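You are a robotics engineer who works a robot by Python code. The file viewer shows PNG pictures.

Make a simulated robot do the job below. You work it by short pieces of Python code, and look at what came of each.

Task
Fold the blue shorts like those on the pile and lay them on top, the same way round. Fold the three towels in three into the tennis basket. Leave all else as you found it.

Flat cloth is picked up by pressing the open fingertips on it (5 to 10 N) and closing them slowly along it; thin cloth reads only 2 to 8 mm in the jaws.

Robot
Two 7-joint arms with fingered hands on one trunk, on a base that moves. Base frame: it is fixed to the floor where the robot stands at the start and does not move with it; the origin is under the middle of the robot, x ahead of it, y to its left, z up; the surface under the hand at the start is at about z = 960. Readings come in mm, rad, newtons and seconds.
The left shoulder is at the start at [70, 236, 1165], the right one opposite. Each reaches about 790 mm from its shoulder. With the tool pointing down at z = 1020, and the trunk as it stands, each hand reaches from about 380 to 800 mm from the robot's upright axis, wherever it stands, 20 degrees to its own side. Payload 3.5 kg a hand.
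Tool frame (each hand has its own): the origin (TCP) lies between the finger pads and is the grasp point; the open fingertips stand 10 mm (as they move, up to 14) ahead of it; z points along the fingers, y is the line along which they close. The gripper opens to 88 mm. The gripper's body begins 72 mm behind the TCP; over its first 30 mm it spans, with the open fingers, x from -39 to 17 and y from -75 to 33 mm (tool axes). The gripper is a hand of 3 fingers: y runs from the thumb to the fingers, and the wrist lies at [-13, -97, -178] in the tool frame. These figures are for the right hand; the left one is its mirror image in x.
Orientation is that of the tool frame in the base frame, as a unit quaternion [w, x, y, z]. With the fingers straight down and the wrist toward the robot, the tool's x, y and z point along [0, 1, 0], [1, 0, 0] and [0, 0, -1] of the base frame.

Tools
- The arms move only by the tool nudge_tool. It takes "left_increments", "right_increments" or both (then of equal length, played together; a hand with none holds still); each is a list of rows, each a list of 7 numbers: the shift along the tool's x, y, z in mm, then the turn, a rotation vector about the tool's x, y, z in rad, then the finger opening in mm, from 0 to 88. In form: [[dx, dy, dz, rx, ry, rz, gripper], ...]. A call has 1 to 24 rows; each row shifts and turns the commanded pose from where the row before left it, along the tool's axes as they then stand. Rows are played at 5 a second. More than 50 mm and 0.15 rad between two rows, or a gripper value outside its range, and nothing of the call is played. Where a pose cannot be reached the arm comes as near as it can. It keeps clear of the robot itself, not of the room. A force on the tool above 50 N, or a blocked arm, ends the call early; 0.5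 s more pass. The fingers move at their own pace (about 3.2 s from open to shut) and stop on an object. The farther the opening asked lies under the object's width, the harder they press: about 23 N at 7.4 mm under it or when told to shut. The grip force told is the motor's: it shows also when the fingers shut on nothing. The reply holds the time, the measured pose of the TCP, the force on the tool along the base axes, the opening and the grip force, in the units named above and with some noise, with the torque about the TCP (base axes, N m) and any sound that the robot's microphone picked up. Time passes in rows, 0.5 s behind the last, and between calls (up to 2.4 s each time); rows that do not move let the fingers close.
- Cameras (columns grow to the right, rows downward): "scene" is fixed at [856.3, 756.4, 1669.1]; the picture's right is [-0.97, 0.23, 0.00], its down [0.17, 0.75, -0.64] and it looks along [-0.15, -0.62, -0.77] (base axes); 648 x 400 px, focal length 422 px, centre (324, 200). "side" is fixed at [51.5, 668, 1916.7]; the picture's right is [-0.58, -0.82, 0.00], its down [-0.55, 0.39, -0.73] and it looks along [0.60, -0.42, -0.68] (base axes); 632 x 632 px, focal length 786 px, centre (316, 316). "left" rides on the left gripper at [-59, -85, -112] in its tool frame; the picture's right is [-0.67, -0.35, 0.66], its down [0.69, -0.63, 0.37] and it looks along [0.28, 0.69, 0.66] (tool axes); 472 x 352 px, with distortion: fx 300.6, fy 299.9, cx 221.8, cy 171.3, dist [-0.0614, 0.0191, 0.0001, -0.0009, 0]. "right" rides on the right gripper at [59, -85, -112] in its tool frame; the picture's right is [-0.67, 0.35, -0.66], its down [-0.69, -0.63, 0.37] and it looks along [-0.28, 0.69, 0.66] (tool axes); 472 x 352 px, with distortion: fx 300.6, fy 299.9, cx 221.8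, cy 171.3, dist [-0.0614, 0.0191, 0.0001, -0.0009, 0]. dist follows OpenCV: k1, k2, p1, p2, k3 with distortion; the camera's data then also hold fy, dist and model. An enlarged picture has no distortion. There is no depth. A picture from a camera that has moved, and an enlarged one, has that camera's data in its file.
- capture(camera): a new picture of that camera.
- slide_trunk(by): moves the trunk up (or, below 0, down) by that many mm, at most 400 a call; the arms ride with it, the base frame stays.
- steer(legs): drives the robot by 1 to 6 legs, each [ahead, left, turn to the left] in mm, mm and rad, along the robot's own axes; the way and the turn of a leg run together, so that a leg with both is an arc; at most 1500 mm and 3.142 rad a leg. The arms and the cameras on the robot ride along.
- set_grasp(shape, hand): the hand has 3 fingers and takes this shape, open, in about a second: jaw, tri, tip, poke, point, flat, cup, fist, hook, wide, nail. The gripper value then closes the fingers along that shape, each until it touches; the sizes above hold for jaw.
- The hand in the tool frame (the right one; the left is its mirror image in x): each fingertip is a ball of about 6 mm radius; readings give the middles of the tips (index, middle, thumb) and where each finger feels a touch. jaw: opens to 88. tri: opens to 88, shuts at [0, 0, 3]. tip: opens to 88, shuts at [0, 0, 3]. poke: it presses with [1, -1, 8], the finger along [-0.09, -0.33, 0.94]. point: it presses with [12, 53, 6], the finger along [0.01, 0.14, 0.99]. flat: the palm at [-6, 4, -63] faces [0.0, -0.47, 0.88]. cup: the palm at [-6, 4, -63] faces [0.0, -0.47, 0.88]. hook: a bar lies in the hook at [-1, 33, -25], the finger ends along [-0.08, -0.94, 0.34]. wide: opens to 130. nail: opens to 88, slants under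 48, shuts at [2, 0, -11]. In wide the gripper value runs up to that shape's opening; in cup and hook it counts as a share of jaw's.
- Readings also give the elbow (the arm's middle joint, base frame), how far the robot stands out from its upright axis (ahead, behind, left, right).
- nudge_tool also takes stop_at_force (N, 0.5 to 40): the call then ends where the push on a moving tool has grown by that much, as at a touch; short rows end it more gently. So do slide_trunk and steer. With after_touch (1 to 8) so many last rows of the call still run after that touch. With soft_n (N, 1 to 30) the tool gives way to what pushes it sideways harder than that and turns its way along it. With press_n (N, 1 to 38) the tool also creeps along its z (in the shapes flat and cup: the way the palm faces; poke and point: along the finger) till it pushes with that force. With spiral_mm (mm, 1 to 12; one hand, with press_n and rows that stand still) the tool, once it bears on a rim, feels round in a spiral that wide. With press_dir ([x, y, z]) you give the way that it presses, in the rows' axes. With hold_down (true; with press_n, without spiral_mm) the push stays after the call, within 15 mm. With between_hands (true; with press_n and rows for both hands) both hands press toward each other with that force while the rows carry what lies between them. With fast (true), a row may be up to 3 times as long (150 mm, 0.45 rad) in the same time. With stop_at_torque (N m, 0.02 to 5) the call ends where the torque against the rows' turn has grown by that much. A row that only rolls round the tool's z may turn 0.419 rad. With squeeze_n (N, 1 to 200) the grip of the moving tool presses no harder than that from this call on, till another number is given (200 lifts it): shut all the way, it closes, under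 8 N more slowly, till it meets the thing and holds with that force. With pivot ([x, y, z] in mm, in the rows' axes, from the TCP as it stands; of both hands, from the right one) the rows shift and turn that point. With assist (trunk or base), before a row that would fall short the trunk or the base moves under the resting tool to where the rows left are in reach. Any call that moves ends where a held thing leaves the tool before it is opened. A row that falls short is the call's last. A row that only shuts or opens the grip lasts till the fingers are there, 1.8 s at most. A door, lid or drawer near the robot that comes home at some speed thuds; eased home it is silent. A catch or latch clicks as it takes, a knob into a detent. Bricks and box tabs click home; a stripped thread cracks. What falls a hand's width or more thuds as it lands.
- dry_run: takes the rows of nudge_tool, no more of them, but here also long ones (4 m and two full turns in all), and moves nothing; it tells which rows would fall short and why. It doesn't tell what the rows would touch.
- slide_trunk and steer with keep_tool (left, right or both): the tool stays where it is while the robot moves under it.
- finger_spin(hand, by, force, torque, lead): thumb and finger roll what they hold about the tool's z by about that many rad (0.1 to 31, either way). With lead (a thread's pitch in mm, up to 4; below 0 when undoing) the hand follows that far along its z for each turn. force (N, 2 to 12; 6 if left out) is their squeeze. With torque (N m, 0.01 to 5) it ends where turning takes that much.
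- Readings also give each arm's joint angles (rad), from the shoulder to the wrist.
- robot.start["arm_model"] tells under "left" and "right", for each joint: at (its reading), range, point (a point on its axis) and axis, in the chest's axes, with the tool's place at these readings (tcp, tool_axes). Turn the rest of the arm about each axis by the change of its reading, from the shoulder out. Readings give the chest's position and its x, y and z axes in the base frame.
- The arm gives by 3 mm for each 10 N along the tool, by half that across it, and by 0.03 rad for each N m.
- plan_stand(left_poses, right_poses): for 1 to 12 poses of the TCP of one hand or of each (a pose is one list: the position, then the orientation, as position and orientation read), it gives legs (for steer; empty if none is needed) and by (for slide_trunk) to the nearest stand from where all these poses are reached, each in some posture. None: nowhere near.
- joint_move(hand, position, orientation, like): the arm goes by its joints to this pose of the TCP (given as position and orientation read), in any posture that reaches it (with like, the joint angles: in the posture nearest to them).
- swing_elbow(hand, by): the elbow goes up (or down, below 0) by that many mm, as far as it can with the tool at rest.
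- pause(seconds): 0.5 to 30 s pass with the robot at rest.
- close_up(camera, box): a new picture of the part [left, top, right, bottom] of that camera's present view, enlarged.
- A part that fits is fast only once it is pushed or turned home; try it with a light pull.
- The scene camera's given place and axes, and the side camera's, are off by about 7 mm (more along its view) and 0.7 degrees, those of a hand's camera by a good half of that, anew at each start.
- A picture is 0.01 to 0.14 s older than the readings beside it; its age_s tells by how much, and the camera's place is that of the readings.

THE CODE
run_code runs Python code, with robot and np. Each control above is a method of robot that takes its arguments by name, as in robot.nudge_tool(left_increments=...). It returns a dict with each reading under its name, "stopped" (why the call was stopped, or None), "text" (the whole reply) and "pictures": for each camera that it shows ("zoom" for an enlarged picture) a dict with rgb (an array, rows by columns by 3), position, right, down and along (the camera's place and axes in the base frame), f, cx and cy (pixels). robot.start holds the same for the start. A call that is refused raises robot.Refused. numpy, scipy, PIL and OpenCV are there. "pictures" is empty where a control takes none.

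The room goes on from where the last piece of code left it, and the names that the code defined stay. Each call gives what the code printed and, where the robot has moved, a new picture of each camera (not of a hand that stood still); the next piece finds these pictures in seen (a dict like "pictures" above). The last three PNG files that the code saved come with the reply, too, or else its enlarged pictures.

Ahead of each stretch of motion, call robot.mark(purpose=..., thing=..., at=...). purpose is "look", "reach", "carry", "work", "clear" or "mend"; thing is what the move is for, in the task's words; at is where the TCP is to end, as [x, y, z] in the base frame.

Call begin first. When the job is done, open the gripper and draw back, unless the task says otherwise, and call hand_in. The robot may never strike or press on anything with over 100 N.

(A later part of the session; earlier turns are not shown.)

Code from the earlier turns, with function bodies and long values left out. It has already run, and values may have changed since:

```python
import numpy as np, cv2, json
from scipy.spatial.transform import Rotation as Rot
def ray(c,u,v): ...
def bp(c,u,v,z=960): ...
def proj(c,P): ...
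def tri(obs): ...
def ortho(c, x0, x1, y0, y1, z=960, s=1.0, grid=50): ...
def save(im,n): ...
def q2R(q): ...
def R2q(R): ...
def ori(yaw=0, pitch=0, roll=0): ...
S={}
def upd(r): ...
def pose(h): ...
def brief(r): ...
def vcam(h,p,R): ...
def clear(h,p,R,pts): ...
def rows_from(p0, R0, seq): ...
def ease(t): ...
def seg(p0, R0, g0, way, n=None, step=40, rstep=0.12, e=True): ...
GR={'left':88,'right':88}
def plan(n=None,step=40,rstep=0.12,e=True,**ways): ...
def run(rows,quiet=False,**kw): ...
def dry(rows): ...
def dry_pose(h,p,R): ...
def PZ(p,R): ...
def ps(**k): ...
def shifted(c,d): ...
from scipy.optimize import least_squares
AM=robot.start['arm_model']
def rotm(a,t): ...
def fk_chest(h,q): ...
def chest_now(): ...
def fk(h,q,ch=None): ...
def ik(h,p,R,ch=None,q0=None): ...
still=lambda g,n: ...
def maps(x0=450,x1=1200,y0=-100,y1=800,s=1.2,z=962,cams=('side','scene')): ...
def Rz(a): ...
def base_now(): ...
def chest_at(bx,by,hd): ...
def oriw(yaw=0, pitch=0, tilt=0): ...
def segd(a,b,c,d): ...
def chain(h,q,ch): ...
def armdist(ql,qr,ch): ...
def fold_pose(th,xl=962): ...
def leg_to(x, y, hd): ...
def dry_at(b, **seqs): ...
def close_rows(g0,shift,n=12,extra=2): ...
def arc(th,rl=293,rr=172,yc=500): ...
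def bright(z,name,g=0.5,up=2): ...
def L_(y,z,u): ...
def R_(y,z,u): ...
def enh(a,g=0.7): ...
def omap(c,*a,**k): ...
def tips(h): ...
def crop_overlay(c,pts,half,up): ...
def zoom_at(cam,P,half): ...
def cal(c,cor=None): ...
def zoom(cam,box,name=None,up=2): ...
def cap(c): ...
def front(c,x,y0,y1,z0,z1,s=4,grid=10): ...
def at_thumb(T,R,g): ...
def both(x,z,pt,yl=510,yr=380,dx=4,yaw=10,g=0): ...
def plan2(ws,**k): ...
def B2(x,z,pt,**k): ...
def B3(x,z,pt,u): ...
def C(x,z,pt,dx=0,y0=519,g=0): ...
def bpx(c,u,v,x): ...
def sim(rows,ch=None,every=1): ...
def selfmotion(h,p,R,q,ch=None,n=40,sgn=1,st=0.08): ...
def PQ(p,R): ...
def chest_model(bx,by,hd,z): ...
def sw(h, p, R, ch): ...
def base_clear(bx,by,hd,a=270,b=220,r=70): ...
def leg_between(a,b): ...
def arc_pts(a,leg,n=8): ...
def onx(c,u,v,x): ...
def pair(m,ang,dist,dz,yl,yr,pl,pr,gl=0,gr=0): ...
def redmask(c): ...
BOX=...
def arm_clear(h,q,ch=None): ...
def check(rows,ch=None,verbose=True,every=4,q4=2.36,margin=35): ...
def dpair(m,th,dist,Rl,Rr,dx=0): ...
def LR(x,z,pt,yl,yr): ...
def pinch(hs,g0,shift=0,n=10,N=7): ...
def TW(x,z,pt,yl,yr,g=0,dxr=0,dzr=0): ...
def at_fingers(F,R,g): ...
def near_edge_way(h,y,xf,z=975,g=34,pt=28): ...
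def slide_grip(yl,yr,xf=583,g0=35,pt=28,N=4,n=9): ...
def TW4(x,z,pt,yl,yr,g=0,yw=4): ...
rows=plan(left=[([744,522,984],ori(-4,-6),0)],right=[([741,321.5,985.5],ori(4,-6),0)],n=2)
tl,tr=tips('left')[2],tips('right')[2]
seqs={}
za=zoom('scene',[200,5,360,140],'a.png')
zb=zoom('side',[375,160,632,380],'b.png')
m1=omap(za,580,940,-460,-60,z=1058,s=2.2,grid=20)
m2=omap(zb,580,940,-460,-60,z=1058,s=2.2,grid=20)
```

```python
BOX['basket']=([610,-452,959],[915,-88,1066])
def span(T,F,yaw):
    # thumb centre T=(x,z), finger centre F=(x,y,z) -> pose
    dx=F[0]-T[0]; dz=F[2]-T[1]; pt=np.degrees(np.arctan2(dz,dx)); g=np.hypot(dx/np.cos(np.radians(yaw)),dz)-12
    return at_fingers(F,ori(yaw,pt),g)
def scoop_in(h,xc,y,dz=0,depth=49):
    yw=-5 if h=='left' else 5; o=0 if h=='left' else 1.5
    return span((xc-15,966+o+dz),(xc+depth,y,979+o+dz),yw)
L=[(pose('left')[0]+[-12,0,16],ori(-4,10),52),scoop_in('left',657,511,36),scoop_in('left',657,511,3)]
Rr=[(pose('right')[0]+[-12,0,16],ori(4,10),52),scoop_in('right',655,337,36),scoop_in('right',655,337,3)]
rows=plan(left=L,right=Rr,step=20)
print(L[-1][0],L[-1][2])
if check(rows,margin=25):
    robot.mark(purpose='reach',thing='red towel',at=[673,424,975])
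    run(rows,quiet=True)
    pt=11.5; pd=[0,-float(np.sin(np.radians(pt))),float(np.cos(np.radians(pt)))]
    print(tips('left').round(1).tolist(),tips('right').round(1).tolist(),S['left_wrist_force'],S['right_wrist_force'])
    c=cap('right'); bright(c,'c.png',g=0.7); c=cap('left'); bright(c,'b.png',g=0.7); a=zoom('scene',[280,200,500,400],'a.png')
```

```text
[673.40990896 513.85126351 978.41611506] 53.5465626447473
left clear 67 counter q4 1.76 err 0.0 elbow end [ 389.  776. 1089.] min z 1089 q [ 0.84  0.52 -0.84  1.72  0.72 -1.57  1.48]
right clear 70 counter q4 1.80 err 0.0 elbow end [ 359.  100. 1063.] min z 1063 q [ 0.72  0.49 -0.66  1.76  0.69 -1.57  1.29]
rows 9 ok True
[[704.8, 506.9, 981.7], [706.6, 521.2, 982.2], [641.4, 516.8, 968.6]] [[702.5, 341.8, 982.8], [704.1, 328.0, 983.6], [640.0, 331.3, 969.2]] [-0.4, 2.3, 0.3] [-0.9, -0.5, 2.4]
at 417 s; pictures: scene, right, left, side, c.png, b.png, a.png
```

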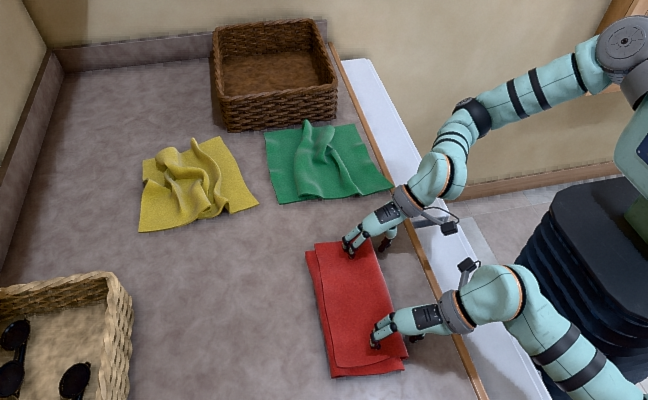

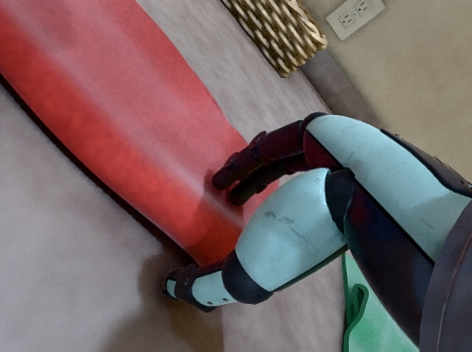

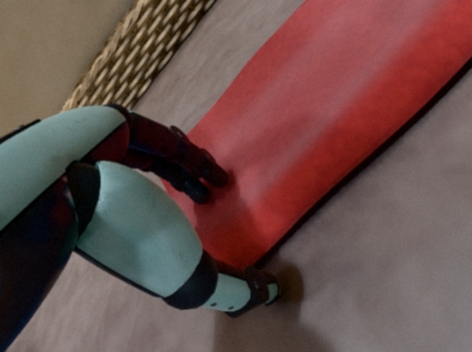

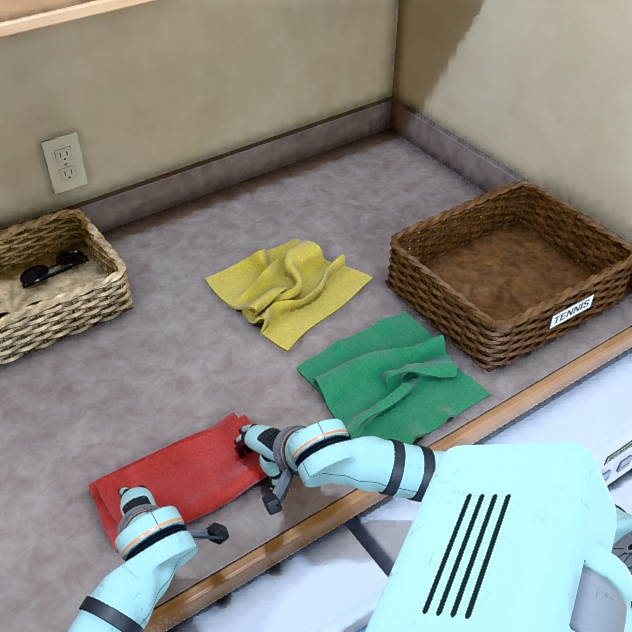

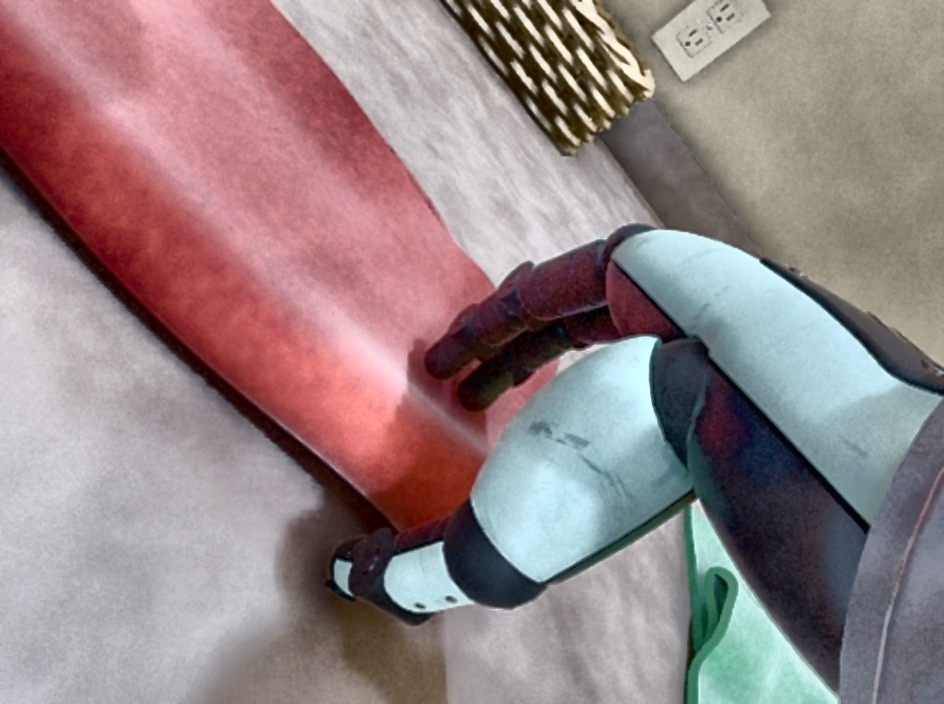

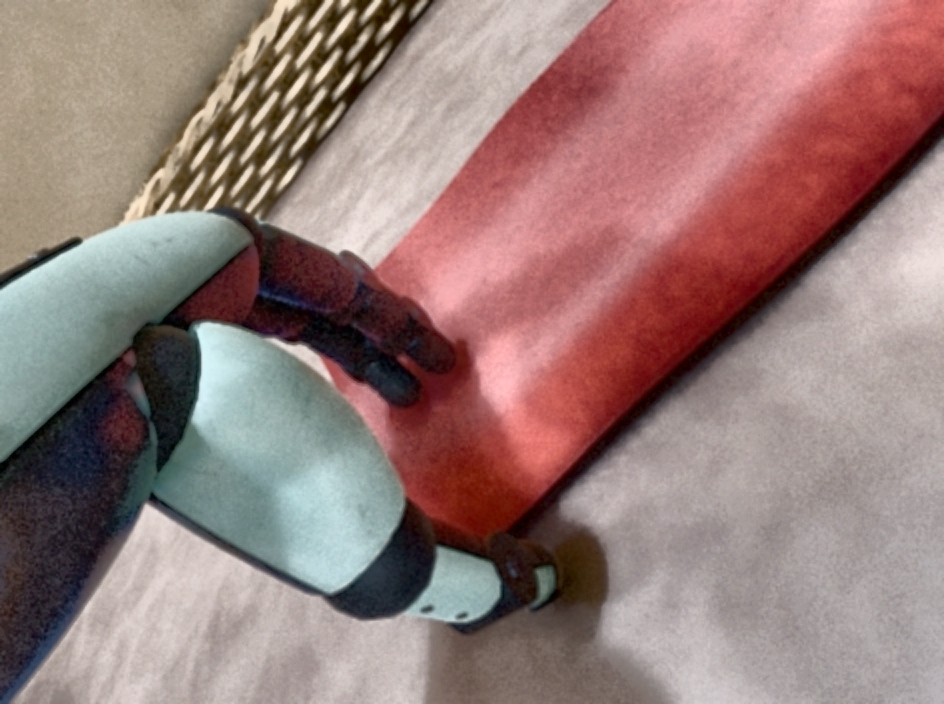

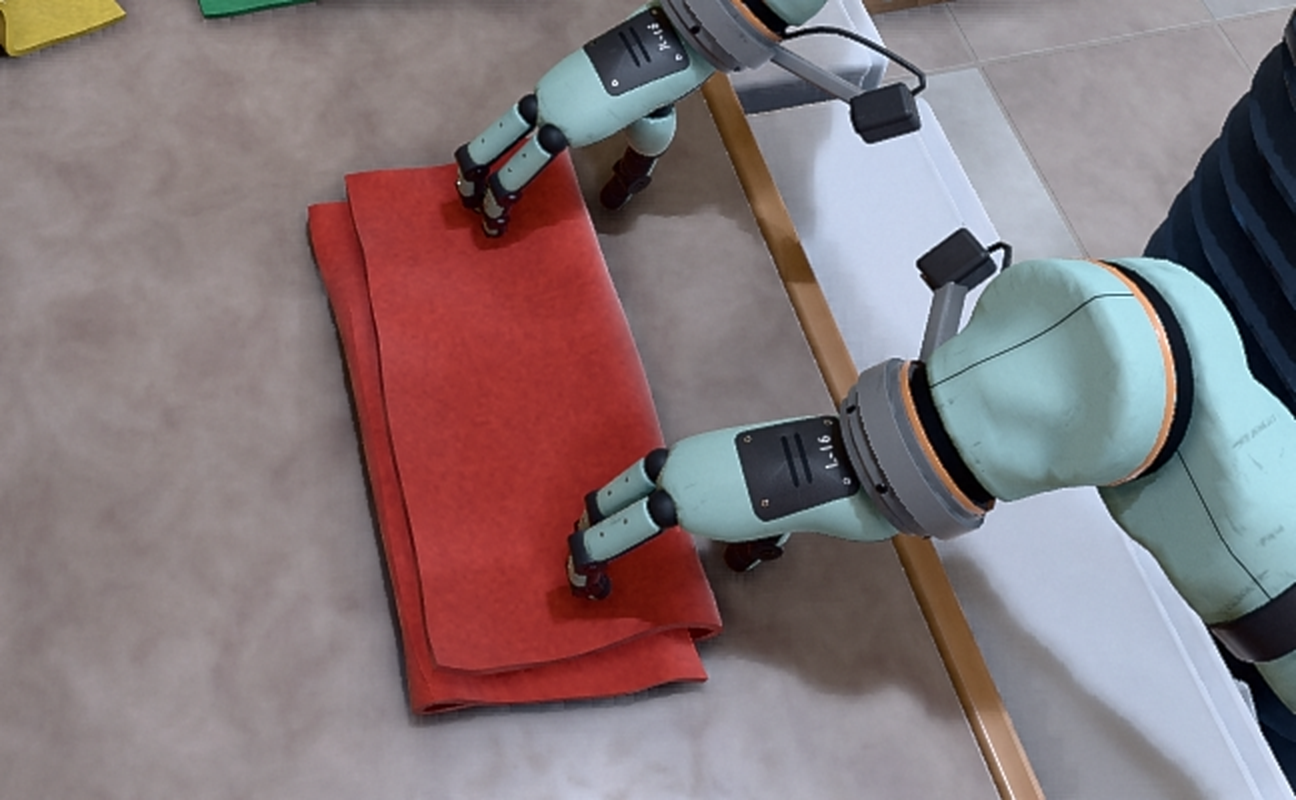

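```python
def pdown(pt): return [0,-float(np.sin(np.radians(pt))),float(np.cos(np.radians(pt)))]
def scoop_close(n=11,gend=10,dzf=13):
    rows={}
    for h in('left','right'):
        t=tips(h); yw=-5 if h=='left' else 5
        F=(t[0]+t[1])/2; T=t[2]; d0=F[0]-T[0]; d1=np.sqrt((gend+12)**2-dzf**2); sq=[]
        Fm=pose(h)[0]+pose(h)[1]@np.array([0,GR[h]/2+6,3]); Tm=pose(h)[0]+pose(h)[1]@np.array([0,-GR[h]/2-6,3])
        d0=Fm[0]-Tm[0]
        for s in np.linspace(0,1,n+1)[1:]:
            Fs=Fm+np.array([-5*s,0,0]); Fs[2]=Fm[2]+(Tm[2]+dzf-Fm[2])*s
            sq.append(span((Fs[0]-(d0+(d1-d0)*s),Tm[2]-0.7),Fs,yw))
        sq+=[(sq[-1][0],sq[-1][1],0)]*2
        rows[h+'_increments']=rows_from(*pose(h),sq)
    return rows
rs=[[0,*map(float,np.array(pdown(11.5))[1:]*1.2),0,0,0,GR['left']]]*2+still(GR['left'],3)
r=robot.nudge_tool(left_increments=rs,right_increments=rs,press_n=6,press_dir=pdown(11.5)); upd(r); GR['right']=GR['left']
print(tips('left').round(1).tolist(),tips('right').round(1).tolist(),S['left_wrist_force'],S['right_wrist_force'],S['left_touch'],S['right_touch'])
rows=scoop_close(); print(np.round(rows['left_increments'],2)); check(rows,margin=25)
```

```text
[[705.6, 507.1, 979.8], [707.4, 521.4, 980.3], [642.4, 517.6, 967.4]] [[703.1, 342.1, 980.4], [703.7, 328.5, 981.5], [639.3, 331.9, 968.9]] [2.3, 2.1, 4.6] [-2.0, -1.2, 5.4] [None, None, [-3.8, -36.9, 9.3]] [None, None, [2.8, -37.2, 9.1]]
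[[-1.500e-01  1.490e+00  7.100e-01 -3.000e-02  0.000e+00 -0.000e+00
   4.955e+01]
 [-4.000e-02  1.560e+00  3.800e-01 -2.000e-02 -0.000e+00  0.000e+00
   4.545e+01]
 [-4.000e-02  1.550e+00  4.000e-01 -2.000e-02 -0.000e+00  0.000e+00
   4.136e+01]
 [-4.000e-02  1.530e+00  4.300e-01 -2.000e-02  0.000e+00 -0.000e+00
   3.730e+01]
 [-4.000e-02  1.510e+00  4.700e-01 -3.000e-02  0.000e+00 -0.000e+00
   3.326e+01]
 [-4.000e-02  1.480e+00  5.100e-01 -3.000e-02 -0.000e+00 -0.000e+00
   2.926e+01]
 [-4.000e-02  1.450e+00  5.600e-01 -4.000e-02  0.000e+00  0.000e+00
   2.531e+01]
 [-4.000e-02  1.400e+00  6.200e-01 -5.000e-02  0.000e+00 -0.000e+00
   2.142e+01]
 [-4.000e-02  1.330e+00  6.900e-01 -6.000e-02 -0.000e+00 -0.000e+00
   1.762e+01]
 [-4.000e-02  1.240e+00  7.800e-01 -8.000e-02 -0.000e+00  0.000e+00
   1.395e+01]
 [-4.000e-02  1.110e+00  8.900e-01 -1.000e-01  0.000e+00 -0.000e+00
   1.047e+01]
 [ 0.000e+00  0.000e+00  0.000e+00  0.000e+00  0.000e+00  0.000e+00
   0.000e+00]
 [ 0.000e+00  0.000e+00  0.000e+00  0.000e+00  0.000e+00  0.000e+00
   0.000e+00]]
left clear 32 counter q4 1.73 err 0.0 elbow end [ 357.  787. 1061.] min z 1061 q [ 0.71  0.53 -0.96  1.72 -0.03 -1.25  1.69]
right clear 32 counter q4 1.78 err 0.0 elbow end [ 318.   87. 1036.] min z 1036 q [ 0.57  0.52 -0.78  1.77 -0.06 -1.11  1.46]
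rows 13 ok True
at 418 s; pictures: scene, side
```

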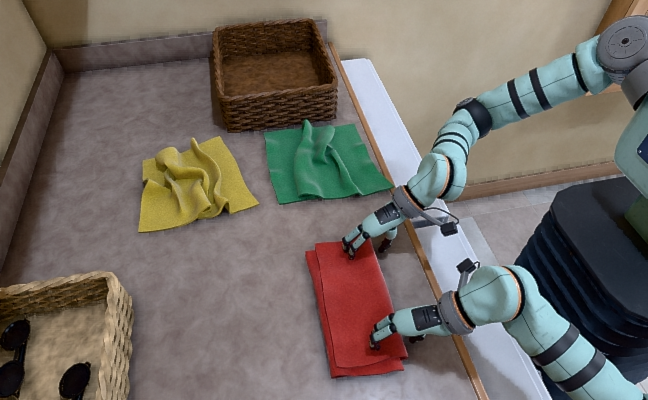

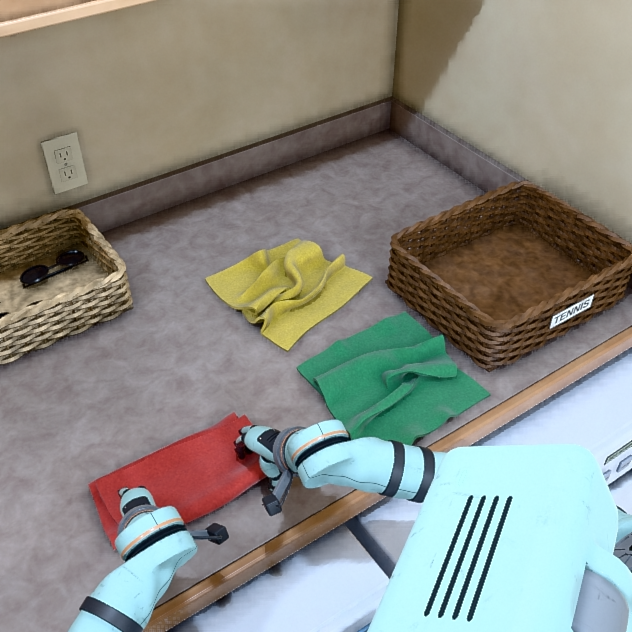

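```python
rows=scoop_close(n=11,gend=11,dzf=11.5)
run(rows)
print(tips('left').round(1).tolist(),tips('right').round(1).tolist(),S['left_touch'],S['right_touch'])
c=cap('right'); bright(c,'c.png',g=0.7); c=cap('left'); bright(c,'b.png',g=0.7); a=zoom('scene',[280,200,500,400],'a.png')
```

```text
t 421.8 stopped: None
  left [689.1, 512.5, 974.6] y [ 0.85 -0.07  0.52] z [ 0.52 -0.05 -0.85] F [0.9, 0.3, 1.6] w 9.7 gf 23.1 elbow [363.0, 785.0, 1064.0]
  right [686.7, 335.3, 974.7] y [0.85 0.07 0.52] z [ 0.52  0.05 -0.85] F [-1.3, 0.2, 4.7] w 10.3 gf 23.0 elbow [326.0, 90.0, 1040.0]
  base [118.3, 441.5, -0.01] chest [104.8, 443.0, 1257.2] trunk [-333.0, 122.0]
   left_mean force : [0.71, 0.17, 1.47]
   right_mean force : [-1.34, 0.53, 4.57]
   left joints allow a turn about the tool's z of : [4.712, -1.222]
   right joints allow a turn about the tool's z of : [1.222, -5.76]
   stops so far : 3
[[699.4, 509.3, 977.0], [701.9, 521.8, 978.6], [684.2, 513.8, 971.4]] [[697.2, 344.5, 977.8], [699.2, 327.4, 978.0], [681.9, 338.4, 971.9]] [None, None, [-3.8, -36.9, 9.3]] [None, None, [2.8, -37.2, 9.1]]
at 422 s; pictures: scene, right, left, side, c.png, b.png, a.png
```

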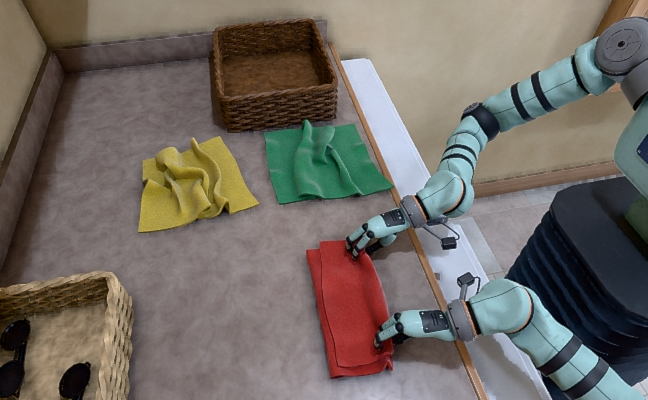

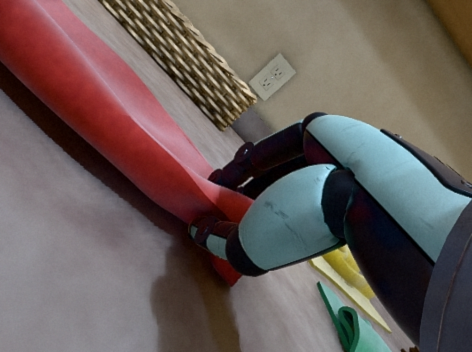

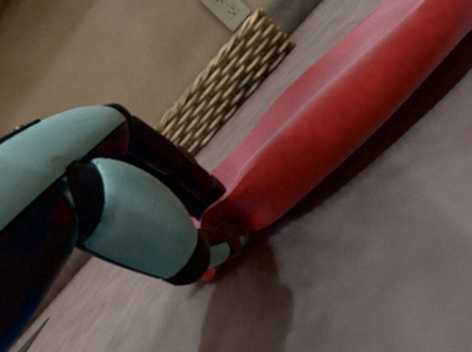

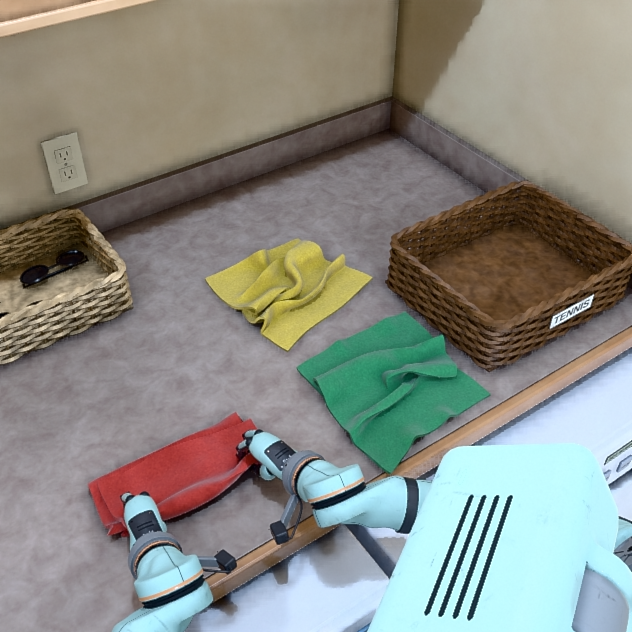

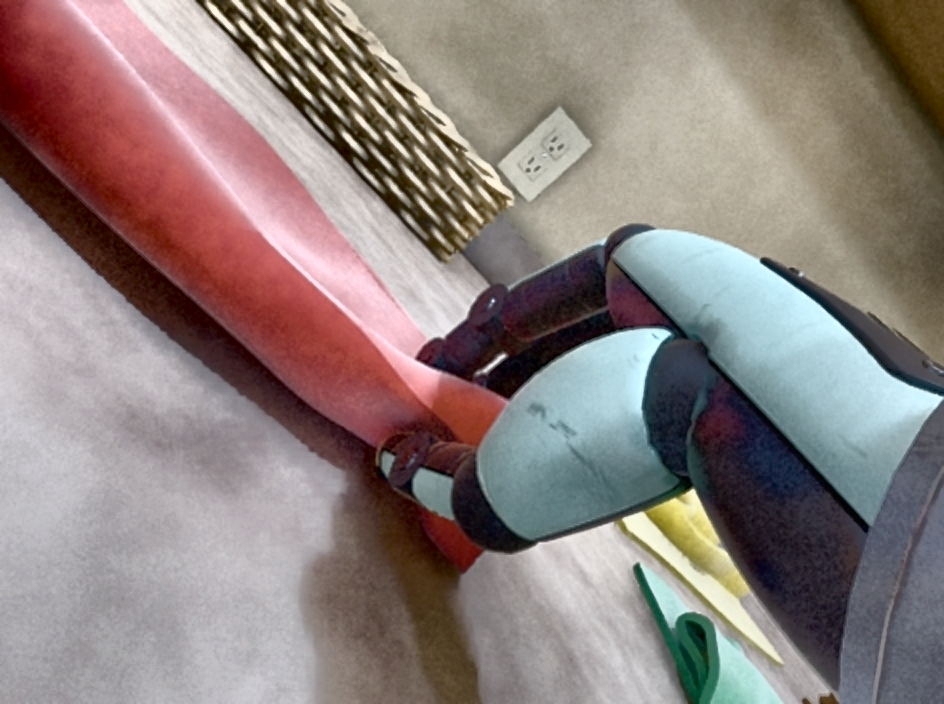

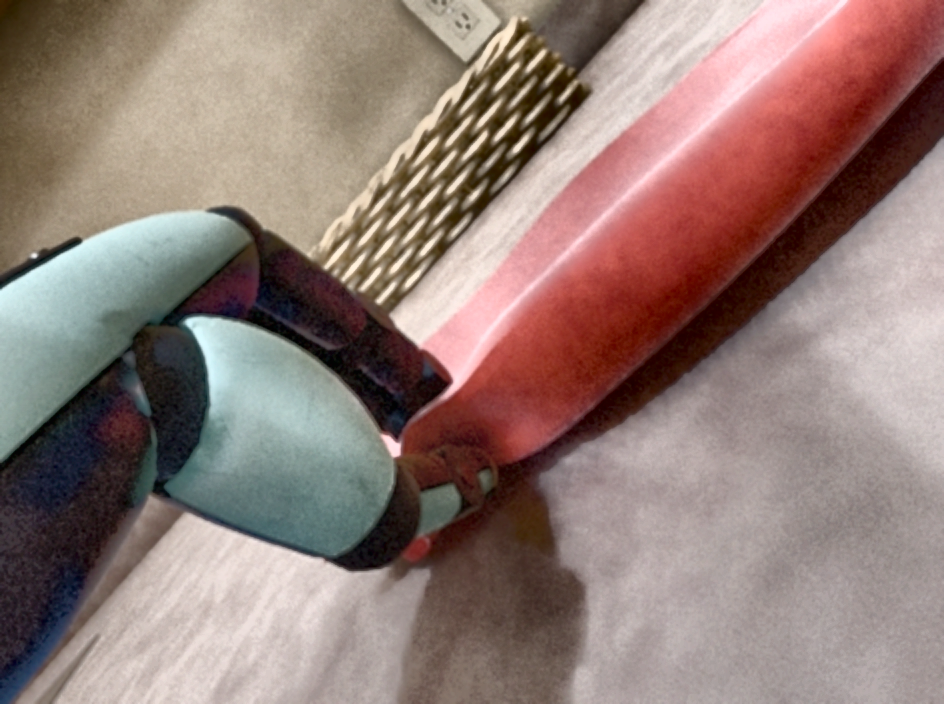

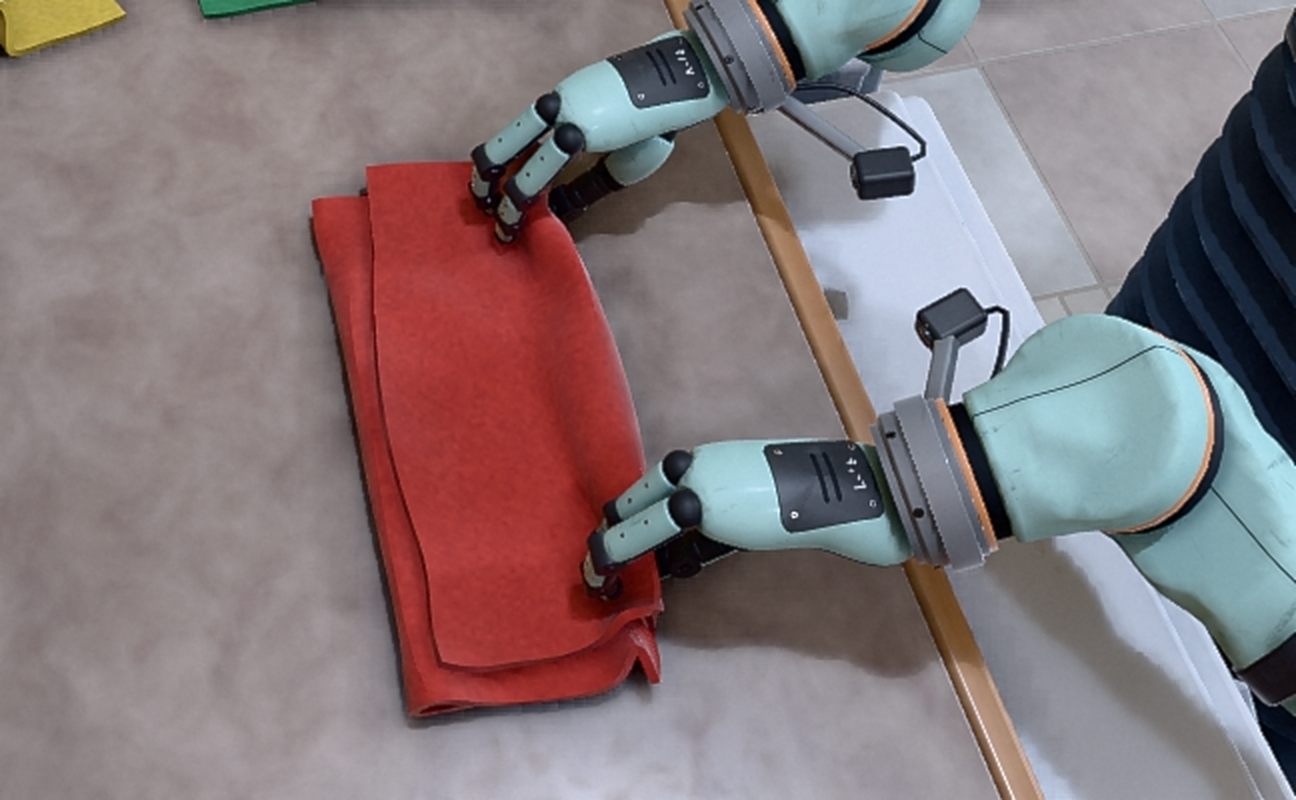

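```python
SP=177
def PW(x,z,pt,yc,ang=0,g=0,sp=None,yl=-5,yr=5):
    sp=sp or SP; a=np.radians(ang); v=np.array([-np.sin(a),np.cos(a),0])*sp/2; m=np.array([x,yc,z],float)
    return (m+v,ori(ang+yl,pt),g),(m-v+[0,0,1],ori(ang+yr,pt),g)
def place_path(yc,ang,dz=0,x0=0):
    return [PW(790+x0,1190,30,yc,ang),PW(822+x0,1100+dz,30,yc,ang),PW(822+x0,1062+dz,28,yc,ang),PW(795+x0,1015+dz,15,yc,ang),PW(757+x0,988+dz,5,yc,ang)]
def try_stand(bx,by,hd,cz,path,q0=None,verbose=False):
    ch=chest_model(bx,by,hd,cz); out=[]
    for i,h in enumerate(('left','right')):
        q=np.array(S[h+'_joint angles']) if q0 is None else q0[h].copy(); cl=(1e9,''); smax=0
        # go from the present pose (riding with the base) to the path
        p,R,_=fk(h,q,ch)
        sq=seg(p,R,0,[w[i] for w in path],step=40,e=False)
        for k,(p,R,g) in enumerate(sq):
            q,e=ik(h,p,R,ch,q); smax=max(smax,sw(h,p,R,ch))
            if k>=len(sq)//3: cl=min(cl,arm_clear(h,q,ch))
        out.append((round(smax),round(cl[0]),cl[1],fk(h,q,ch)[2][3].round(),round(e,1)))
    return out,base_clear(bx,by,hd)
import time; t0=time.time()
for bx,by,hd in[(105,20,-17),(115,0,-15),(125,0,-10),(120,20,-12),(100,40,-20),(115,-20,-15)]:
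    for cz in(1257,):
        print(bx,by,hd,cz,try_stand(bx,by,hd,cz,place_path(-255,-4)))
print(time.time()-t0)
```

```text
105 20 -17 1257 ([(588, -26, 'basket', array([ 457.,   70., 1186.]), 0.0), (598, -25, 'basket', array([ 363., -307., 1219.]), 0.0)], (20, 410, -252))
115 0 -15 1257 ([(576, -26, 'basket', array([ 470.,   83., 1167.]), 0.0), (576, -40, 'wall', array([ 352., -367., 1170.]), 0.0)], (13, 417, -267))
125 0 -10 1257 ([(588, -26, 'basket', array([ 454.,   67., 1186.]), 0.0), (546, -58, 'wall', array([ 355., -403., 1154.]), 0.0)], (12, 418, -252))
120 20 -12 1257 ([(596, -26, 'basket', array([ 443.,   53., 1215.]), 2.0), (564, -38, 'wall', array([ 352., -374., 1164.]), 0.0)], (13, 417, -238))
100 40 -20 1257 ([(592, -26, 'basket', array([ 458.,   65., 1214.]), 0.0), (620, -25, 'basket', array([ 345., -283., 1214.]), 16.9)], (21, 409, -239))
115 -20 -15 1257 ([(564, -26, 'basket', array([ 476.,   89., 1154.]), 0.0), (572, -52, 'wall', array([ 353., -382., 1166.]), 0.0)], (13, 417, -287))
5.4520180225372314
at 422 s; pictures: none, as the robot has not moved
```

```python
BOX.pop('basket',None)
BOX.update({'b_near':([612,-452,959],[632,-88,1066]),'b_far':([892,-452,959],[914,-88,1066]),'b_left':([612,-110,959],[914,-88,1066]),'b_right':([612,-452,959],[914,-430,1066])})
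def swing(h,q,by,ch=None):
    p,R,pts=fk(h,q,ch); z0=pts[3][2]; rg=np.array(AM[h]['range'])
    for s in np.linspace(0,1,5)[1:]:
        q0=q.copy()
        def f(x):
            a,B_,pp=fk(h,x,ch); return np.r_[3*(a-p),600*Rot.from_matrix(B_.T@R).as_rotvec(),0.3*(pp[3][2]-z0-by*s),0.5*(x-q0)]
        q=least_squares(f,np.clip(q,rg[:,0]+0.06,rg[:,1]-0.06),bounds=(rg[:,0]+0.05,rg[:,1]-0.05),max_nfev=60).x
    return q
def cam_clear(h,p,R):
    x=np.array(p)+R@np.array([59 if h=='right' else -59,-85,-112])
    return min((np.linalg.norm(np.maximum(np.maximum(np.array(lo)-x,x-np.array(hi)),0))-22,n) for n,(lo,hi) in BOX.items())
def try2(b,cz,path,sw_=(0,0),show=False):
    ch=chest_model(*b,cz); out=[]
    for i,h in enumerate(('left','right')):
        q=np.array(S[h+'_joint angles']); p,R,_=fk(h,q,ch)
        for p,R,g in seg(p,R,0,[path[0][i]],step=50,e=False): q,e=ik(h,p,R,ch,q)
        e0=fk(h,q,ch)[2][3]
        if sw_[i]: q=swing(h,q,sw_[i],ch)
        e1=fk(h,q,ch)[2][3]; cl=(1e9,''); smax=0; cc=(1e9,''); em=0; per={}
        for p,R,g in seg(path[0][i][0],path[0][i][1],0,[w[i] for w in path[1:]],step=30,e=False):
            q,e=ik(h,p,R,ch,q); smax=max(smax,sw(h,p,R,ch)); em=max(em,e); cc=min(cc,cam_clear(h,p,R))
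            _,_,pts=fk(h,q,ch)
            for a,b_,r0,r1 in[(pts[1],pts[3],62,70),(pts[3],pts[5],70,55)]:
                for s in np.linspace(0,1,9):
                    x=a+(b_-a)*s
                    for n,(lo,hi) in BOX.items():
                        dd=np.linalg.norm(np.maximum(np.maximum(np.array(lo)-x,x-np.array(hi)),0))-(r0+(r1-r0)*s); per[n]=min(per.get(n,1e9),dd)
        out.append(f"{h} sw {smax:.0f} err {em:.0f} cam {cc[0]:.0f} "+' '.join(f'{n}:{v:.0f}' for n,v in per.items() if v<70)+f" elbow {e0.round()}->{e1.round()}->{pts[3].round()} q {q.round(2)}")
    print(b,cz,base_clear(*b)); print('  '+'\n  '.join(out))
print(np.array(AM['right']['range']).round(2))
for b in[(105,10,-15),(105,-10,-15),(112,-10,-12)]:
    for s in((0,0),(0,-50)):
        try2(b,1257,place_path(-250,-4,x0=-10),s)
```

```text
[[-1.15  2.97]
 [-0.4   2.57]
 [-2.57  2.57]
 [ 0.03  2.51]
 [-2.86  2.86]
 [-2.86  2.86]
 [-3.    3.  ]]
(105, 10, -15) 1257 (23, 407, -257)
  left sw 579 err 0 cam 10 b_near:36 b_left:36 elbow [ 486.  120. 1213.]->[ 486.  120. 1213.]->[ 457.   86. 1170.] q [ 1.28  0.05 -0.72  0.64  0.65 -1.29  1.27]
  right sw 577 err 0 cam 8 wall:5 b_near:37 b_right:65 elbow [ 329. -404. 1221.]->[ 329. -404. 1221.]->[ 342. -360. 1175.] q [ 1.19  0.48 -0.79  0.74  1.23 -0.97  0.39]
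(105, 10, -15) 1257 (23, 407, -257)
  left sw 579 err 0 cam 10 b_near:36 b_left:36 elbow [ 486.  120. 1213.]->[ 486.  120. 1213.]->[ 457.   86. 1170.] q [ 1.28  0.05 -0.72  0.64  0.65 -1.29  1.27]
  right sw 577 err 0 cam 8 wall:47 b_near:35 b_right:65 elbow [ 329. -404. 1221.]->[ 343. -357. 1171.]->[ 343. -330. 1145.] q [ 1.1   0.31 -0.27  0.73  0.88 -1.14  0.26]
(105, -10, -15) 1257 (23, 407, -277)
  left sw 567 err 0 cam 10 b_near:34 b_left:34 elbow [ 491.  119. 1204.]->[ 491.  119. 1204.]->[ 465.   92. 1156.] q [ 1.21  0.12 -0.73  0.8   0.68 -1.36  1.3 ]
  right sw 573 err 0 cam 8 wall:-9 b_near:37 b_right:64 elbow [ 332. -418. 1218.]->[ 332. -418. 1218.]->[ 343. -376. 1171.] q [ 1.18  0.46 -0.79  0.79  1.18 -0.99  0.47]
(105, -10, -15) 1257 (23, 407, -277)
  left sw 567 err 0 cam 10 b_near:34 b_left:34 elbow [ 491.  119. 1204.]->[ 491.  119. 1204.]->[ 465.   92. 1156.] q [ 1.21  0.12 -0.73  0.8   0.68 -1.36  1.3 ]
  right sw 573 err 0 cam 8 wall:34 b_near:34 b_right:63 elbow [ 332. -418. 1218.]->[ 345. -369. 1168.]->[ 343. -344. 1139.] q [ 1.08  0.29 -0.28  0.78  0.85 -1.16  0.32]
(112, -10, -12) 1257 (21, 409, -268)
  left sw 573 err 0 cam 10 b_near:35 b_left:35 elbow [ 485.  118. 1209.]->[ 485.  118. 1209.]->[ 459.   87. 1163.] q [ 1.25  0.05 -0.74  0.72  0.67 -1.31  1.27]
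  right sw 554 err 0 cam 8 wall:-26 b_near:37 b_right:61 elbow [ 339. -433. 1210.]->[ 339. -433. 1210.]->[ 346. -400. 1162.] q [ 1.1   0.58 -0.79  0.97  1.15 -1.05  0.59]
(112, -10, -12) 1257 (21, 409, -268)
  left sw 573 err 0 cam 10 b_near:35 b_left:35 elbow [ 485.  118. 1209.]->[ 485.  118. 1209.]->[ 459.   87. 1163.] q [ 1.25  0.05 -0.74  0.72  0.67 -1.31  1.27]
  right sw 554 err 0 cam 8 wall:13 b_near:32 b_right:60 elbow [ 339. -433. 1210.]->[ 351. -390. 1160.]->[ 344. -366. 1122.] q [ 0.99  0.4  -0.34  0.97  0.91 -1.23  0.44]
at 422 s; pictures: none, as the robot has not moved
```

```python
ws=[PW(694,995,31,424),PW(716,1040,31,422),PW(745,1085,31,415,ang=1)]
rows=plan2(ws,step=16)
if check(rows,margin=25):
    robot.mark(purpose='carry',thing='red towel',at=[752,-250,990])
    run(rows)
    c=cap('right'); bright(c,'c.png',g=0.7); c=cap('left'); bright(c,'b.png',g=0.7); a=zoom('scene',[260,180,480,400],'a.png')
```

```text
left clear 49 counter q4 1.76 err 0.0 elbow end [ 414.  760. 1122.] min z 1068 q [ 0.98  0.5  -0.79  1.65  0.45 -1.42  1.46]
right clear 48 counter q4 1.79 err 0.0 elbow end [ 387.   94. 1102.] min z 1043 q [ 0.86  0.55 -0.63  1.69  0.48 -1.29  1.22]
rows 10 ok True
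t 424.3 stopped: None
  left [743.9, 502.7, 1084.1] y [ 0.85 -0.06  0.52] z [ 0.52 -0.03 -0.85] F [0.4, 1.8, -1.0] w 8.5 gf 23.0 elbow [415.0, 763.0, 1122.1]
  right [747.5, 326.6, 1085.4] y [0.85 0.08 0.51] z [ 0.51  0.05 -0.86] F [-1.4, -0.4, 0.9] w 6.2 gf 23.1 elbow [387.0, 96.0, 1102.0]
  base [118.3, 441.5, -0.01] chest [106.4, 443.2, 1257.7] trunk [-333.0, 122.0]
   left joints allow a turn about the tool's z of : [1.047, -1.745]
   right joints allow a turn about the tool's z of : [1.92, -0.873]
   stops so far : 3
at 425 s; pictures: scene, right, left, side, c.png, b.png, a.png
```

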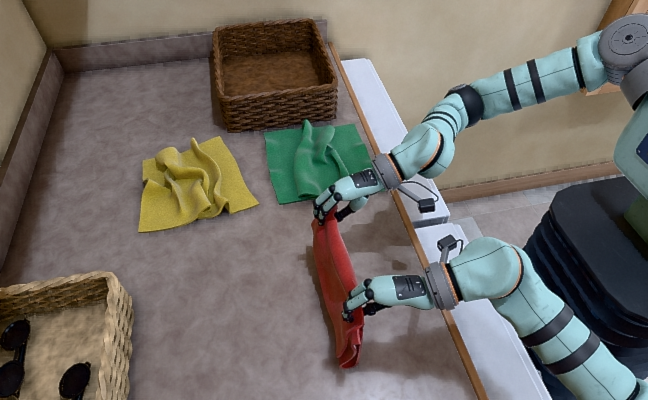

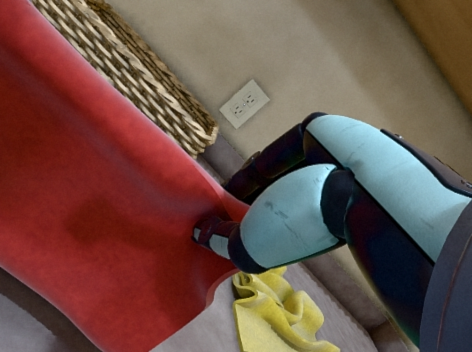

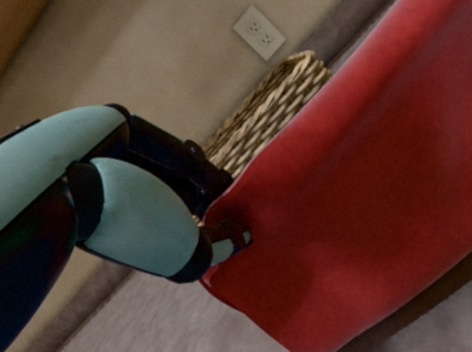

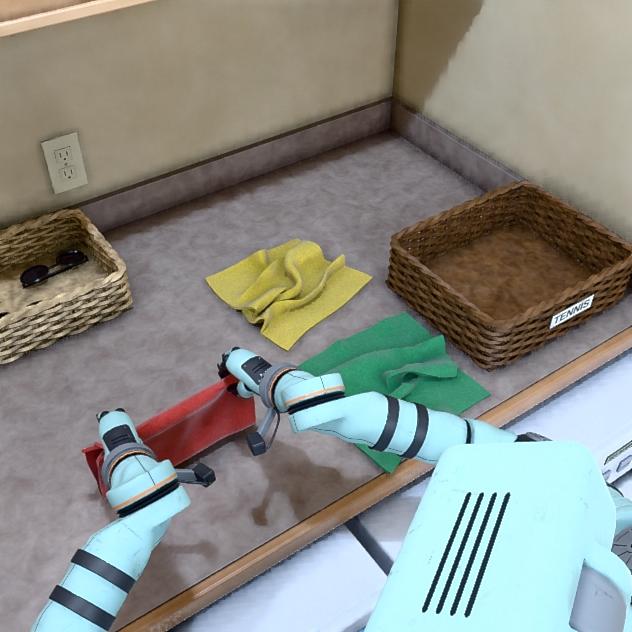

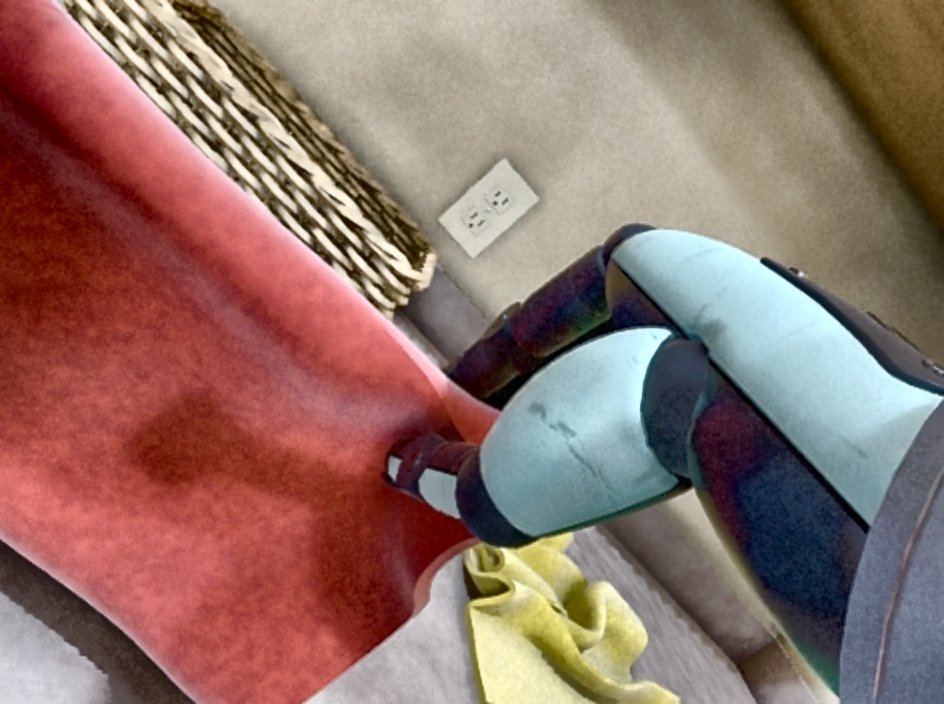

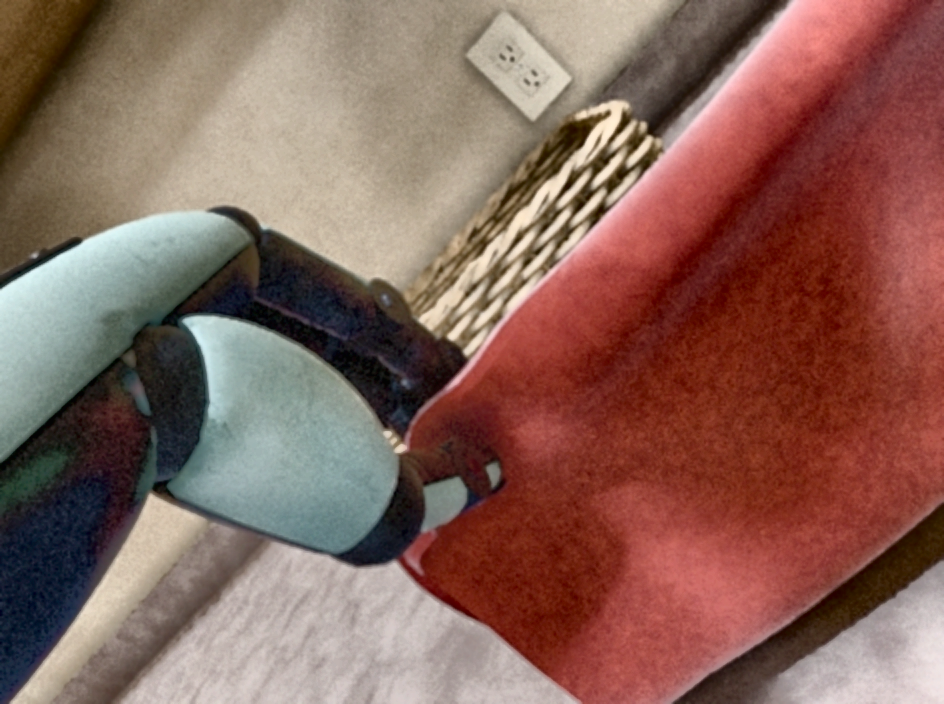

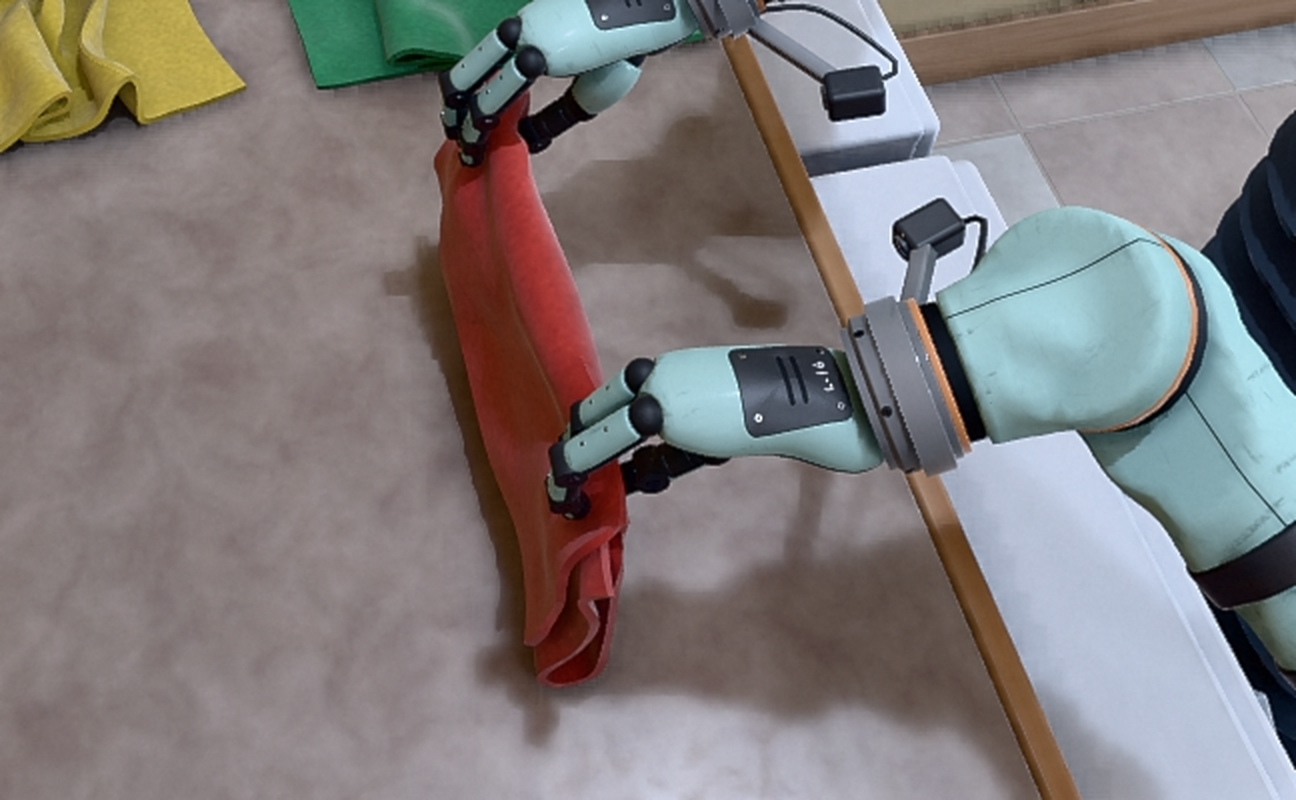

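```python
a=zoom('scene',[315,280,385,375],'a.png'); bright(a,'a.png',g=0.8)
b=zoom('side',[70,370,280,530],'b.png')
print(S['left_grip_width'],S['right_grip_width'])
```

```text
8.5 6.2
at 425 s; pictures: a.png, b.png
```

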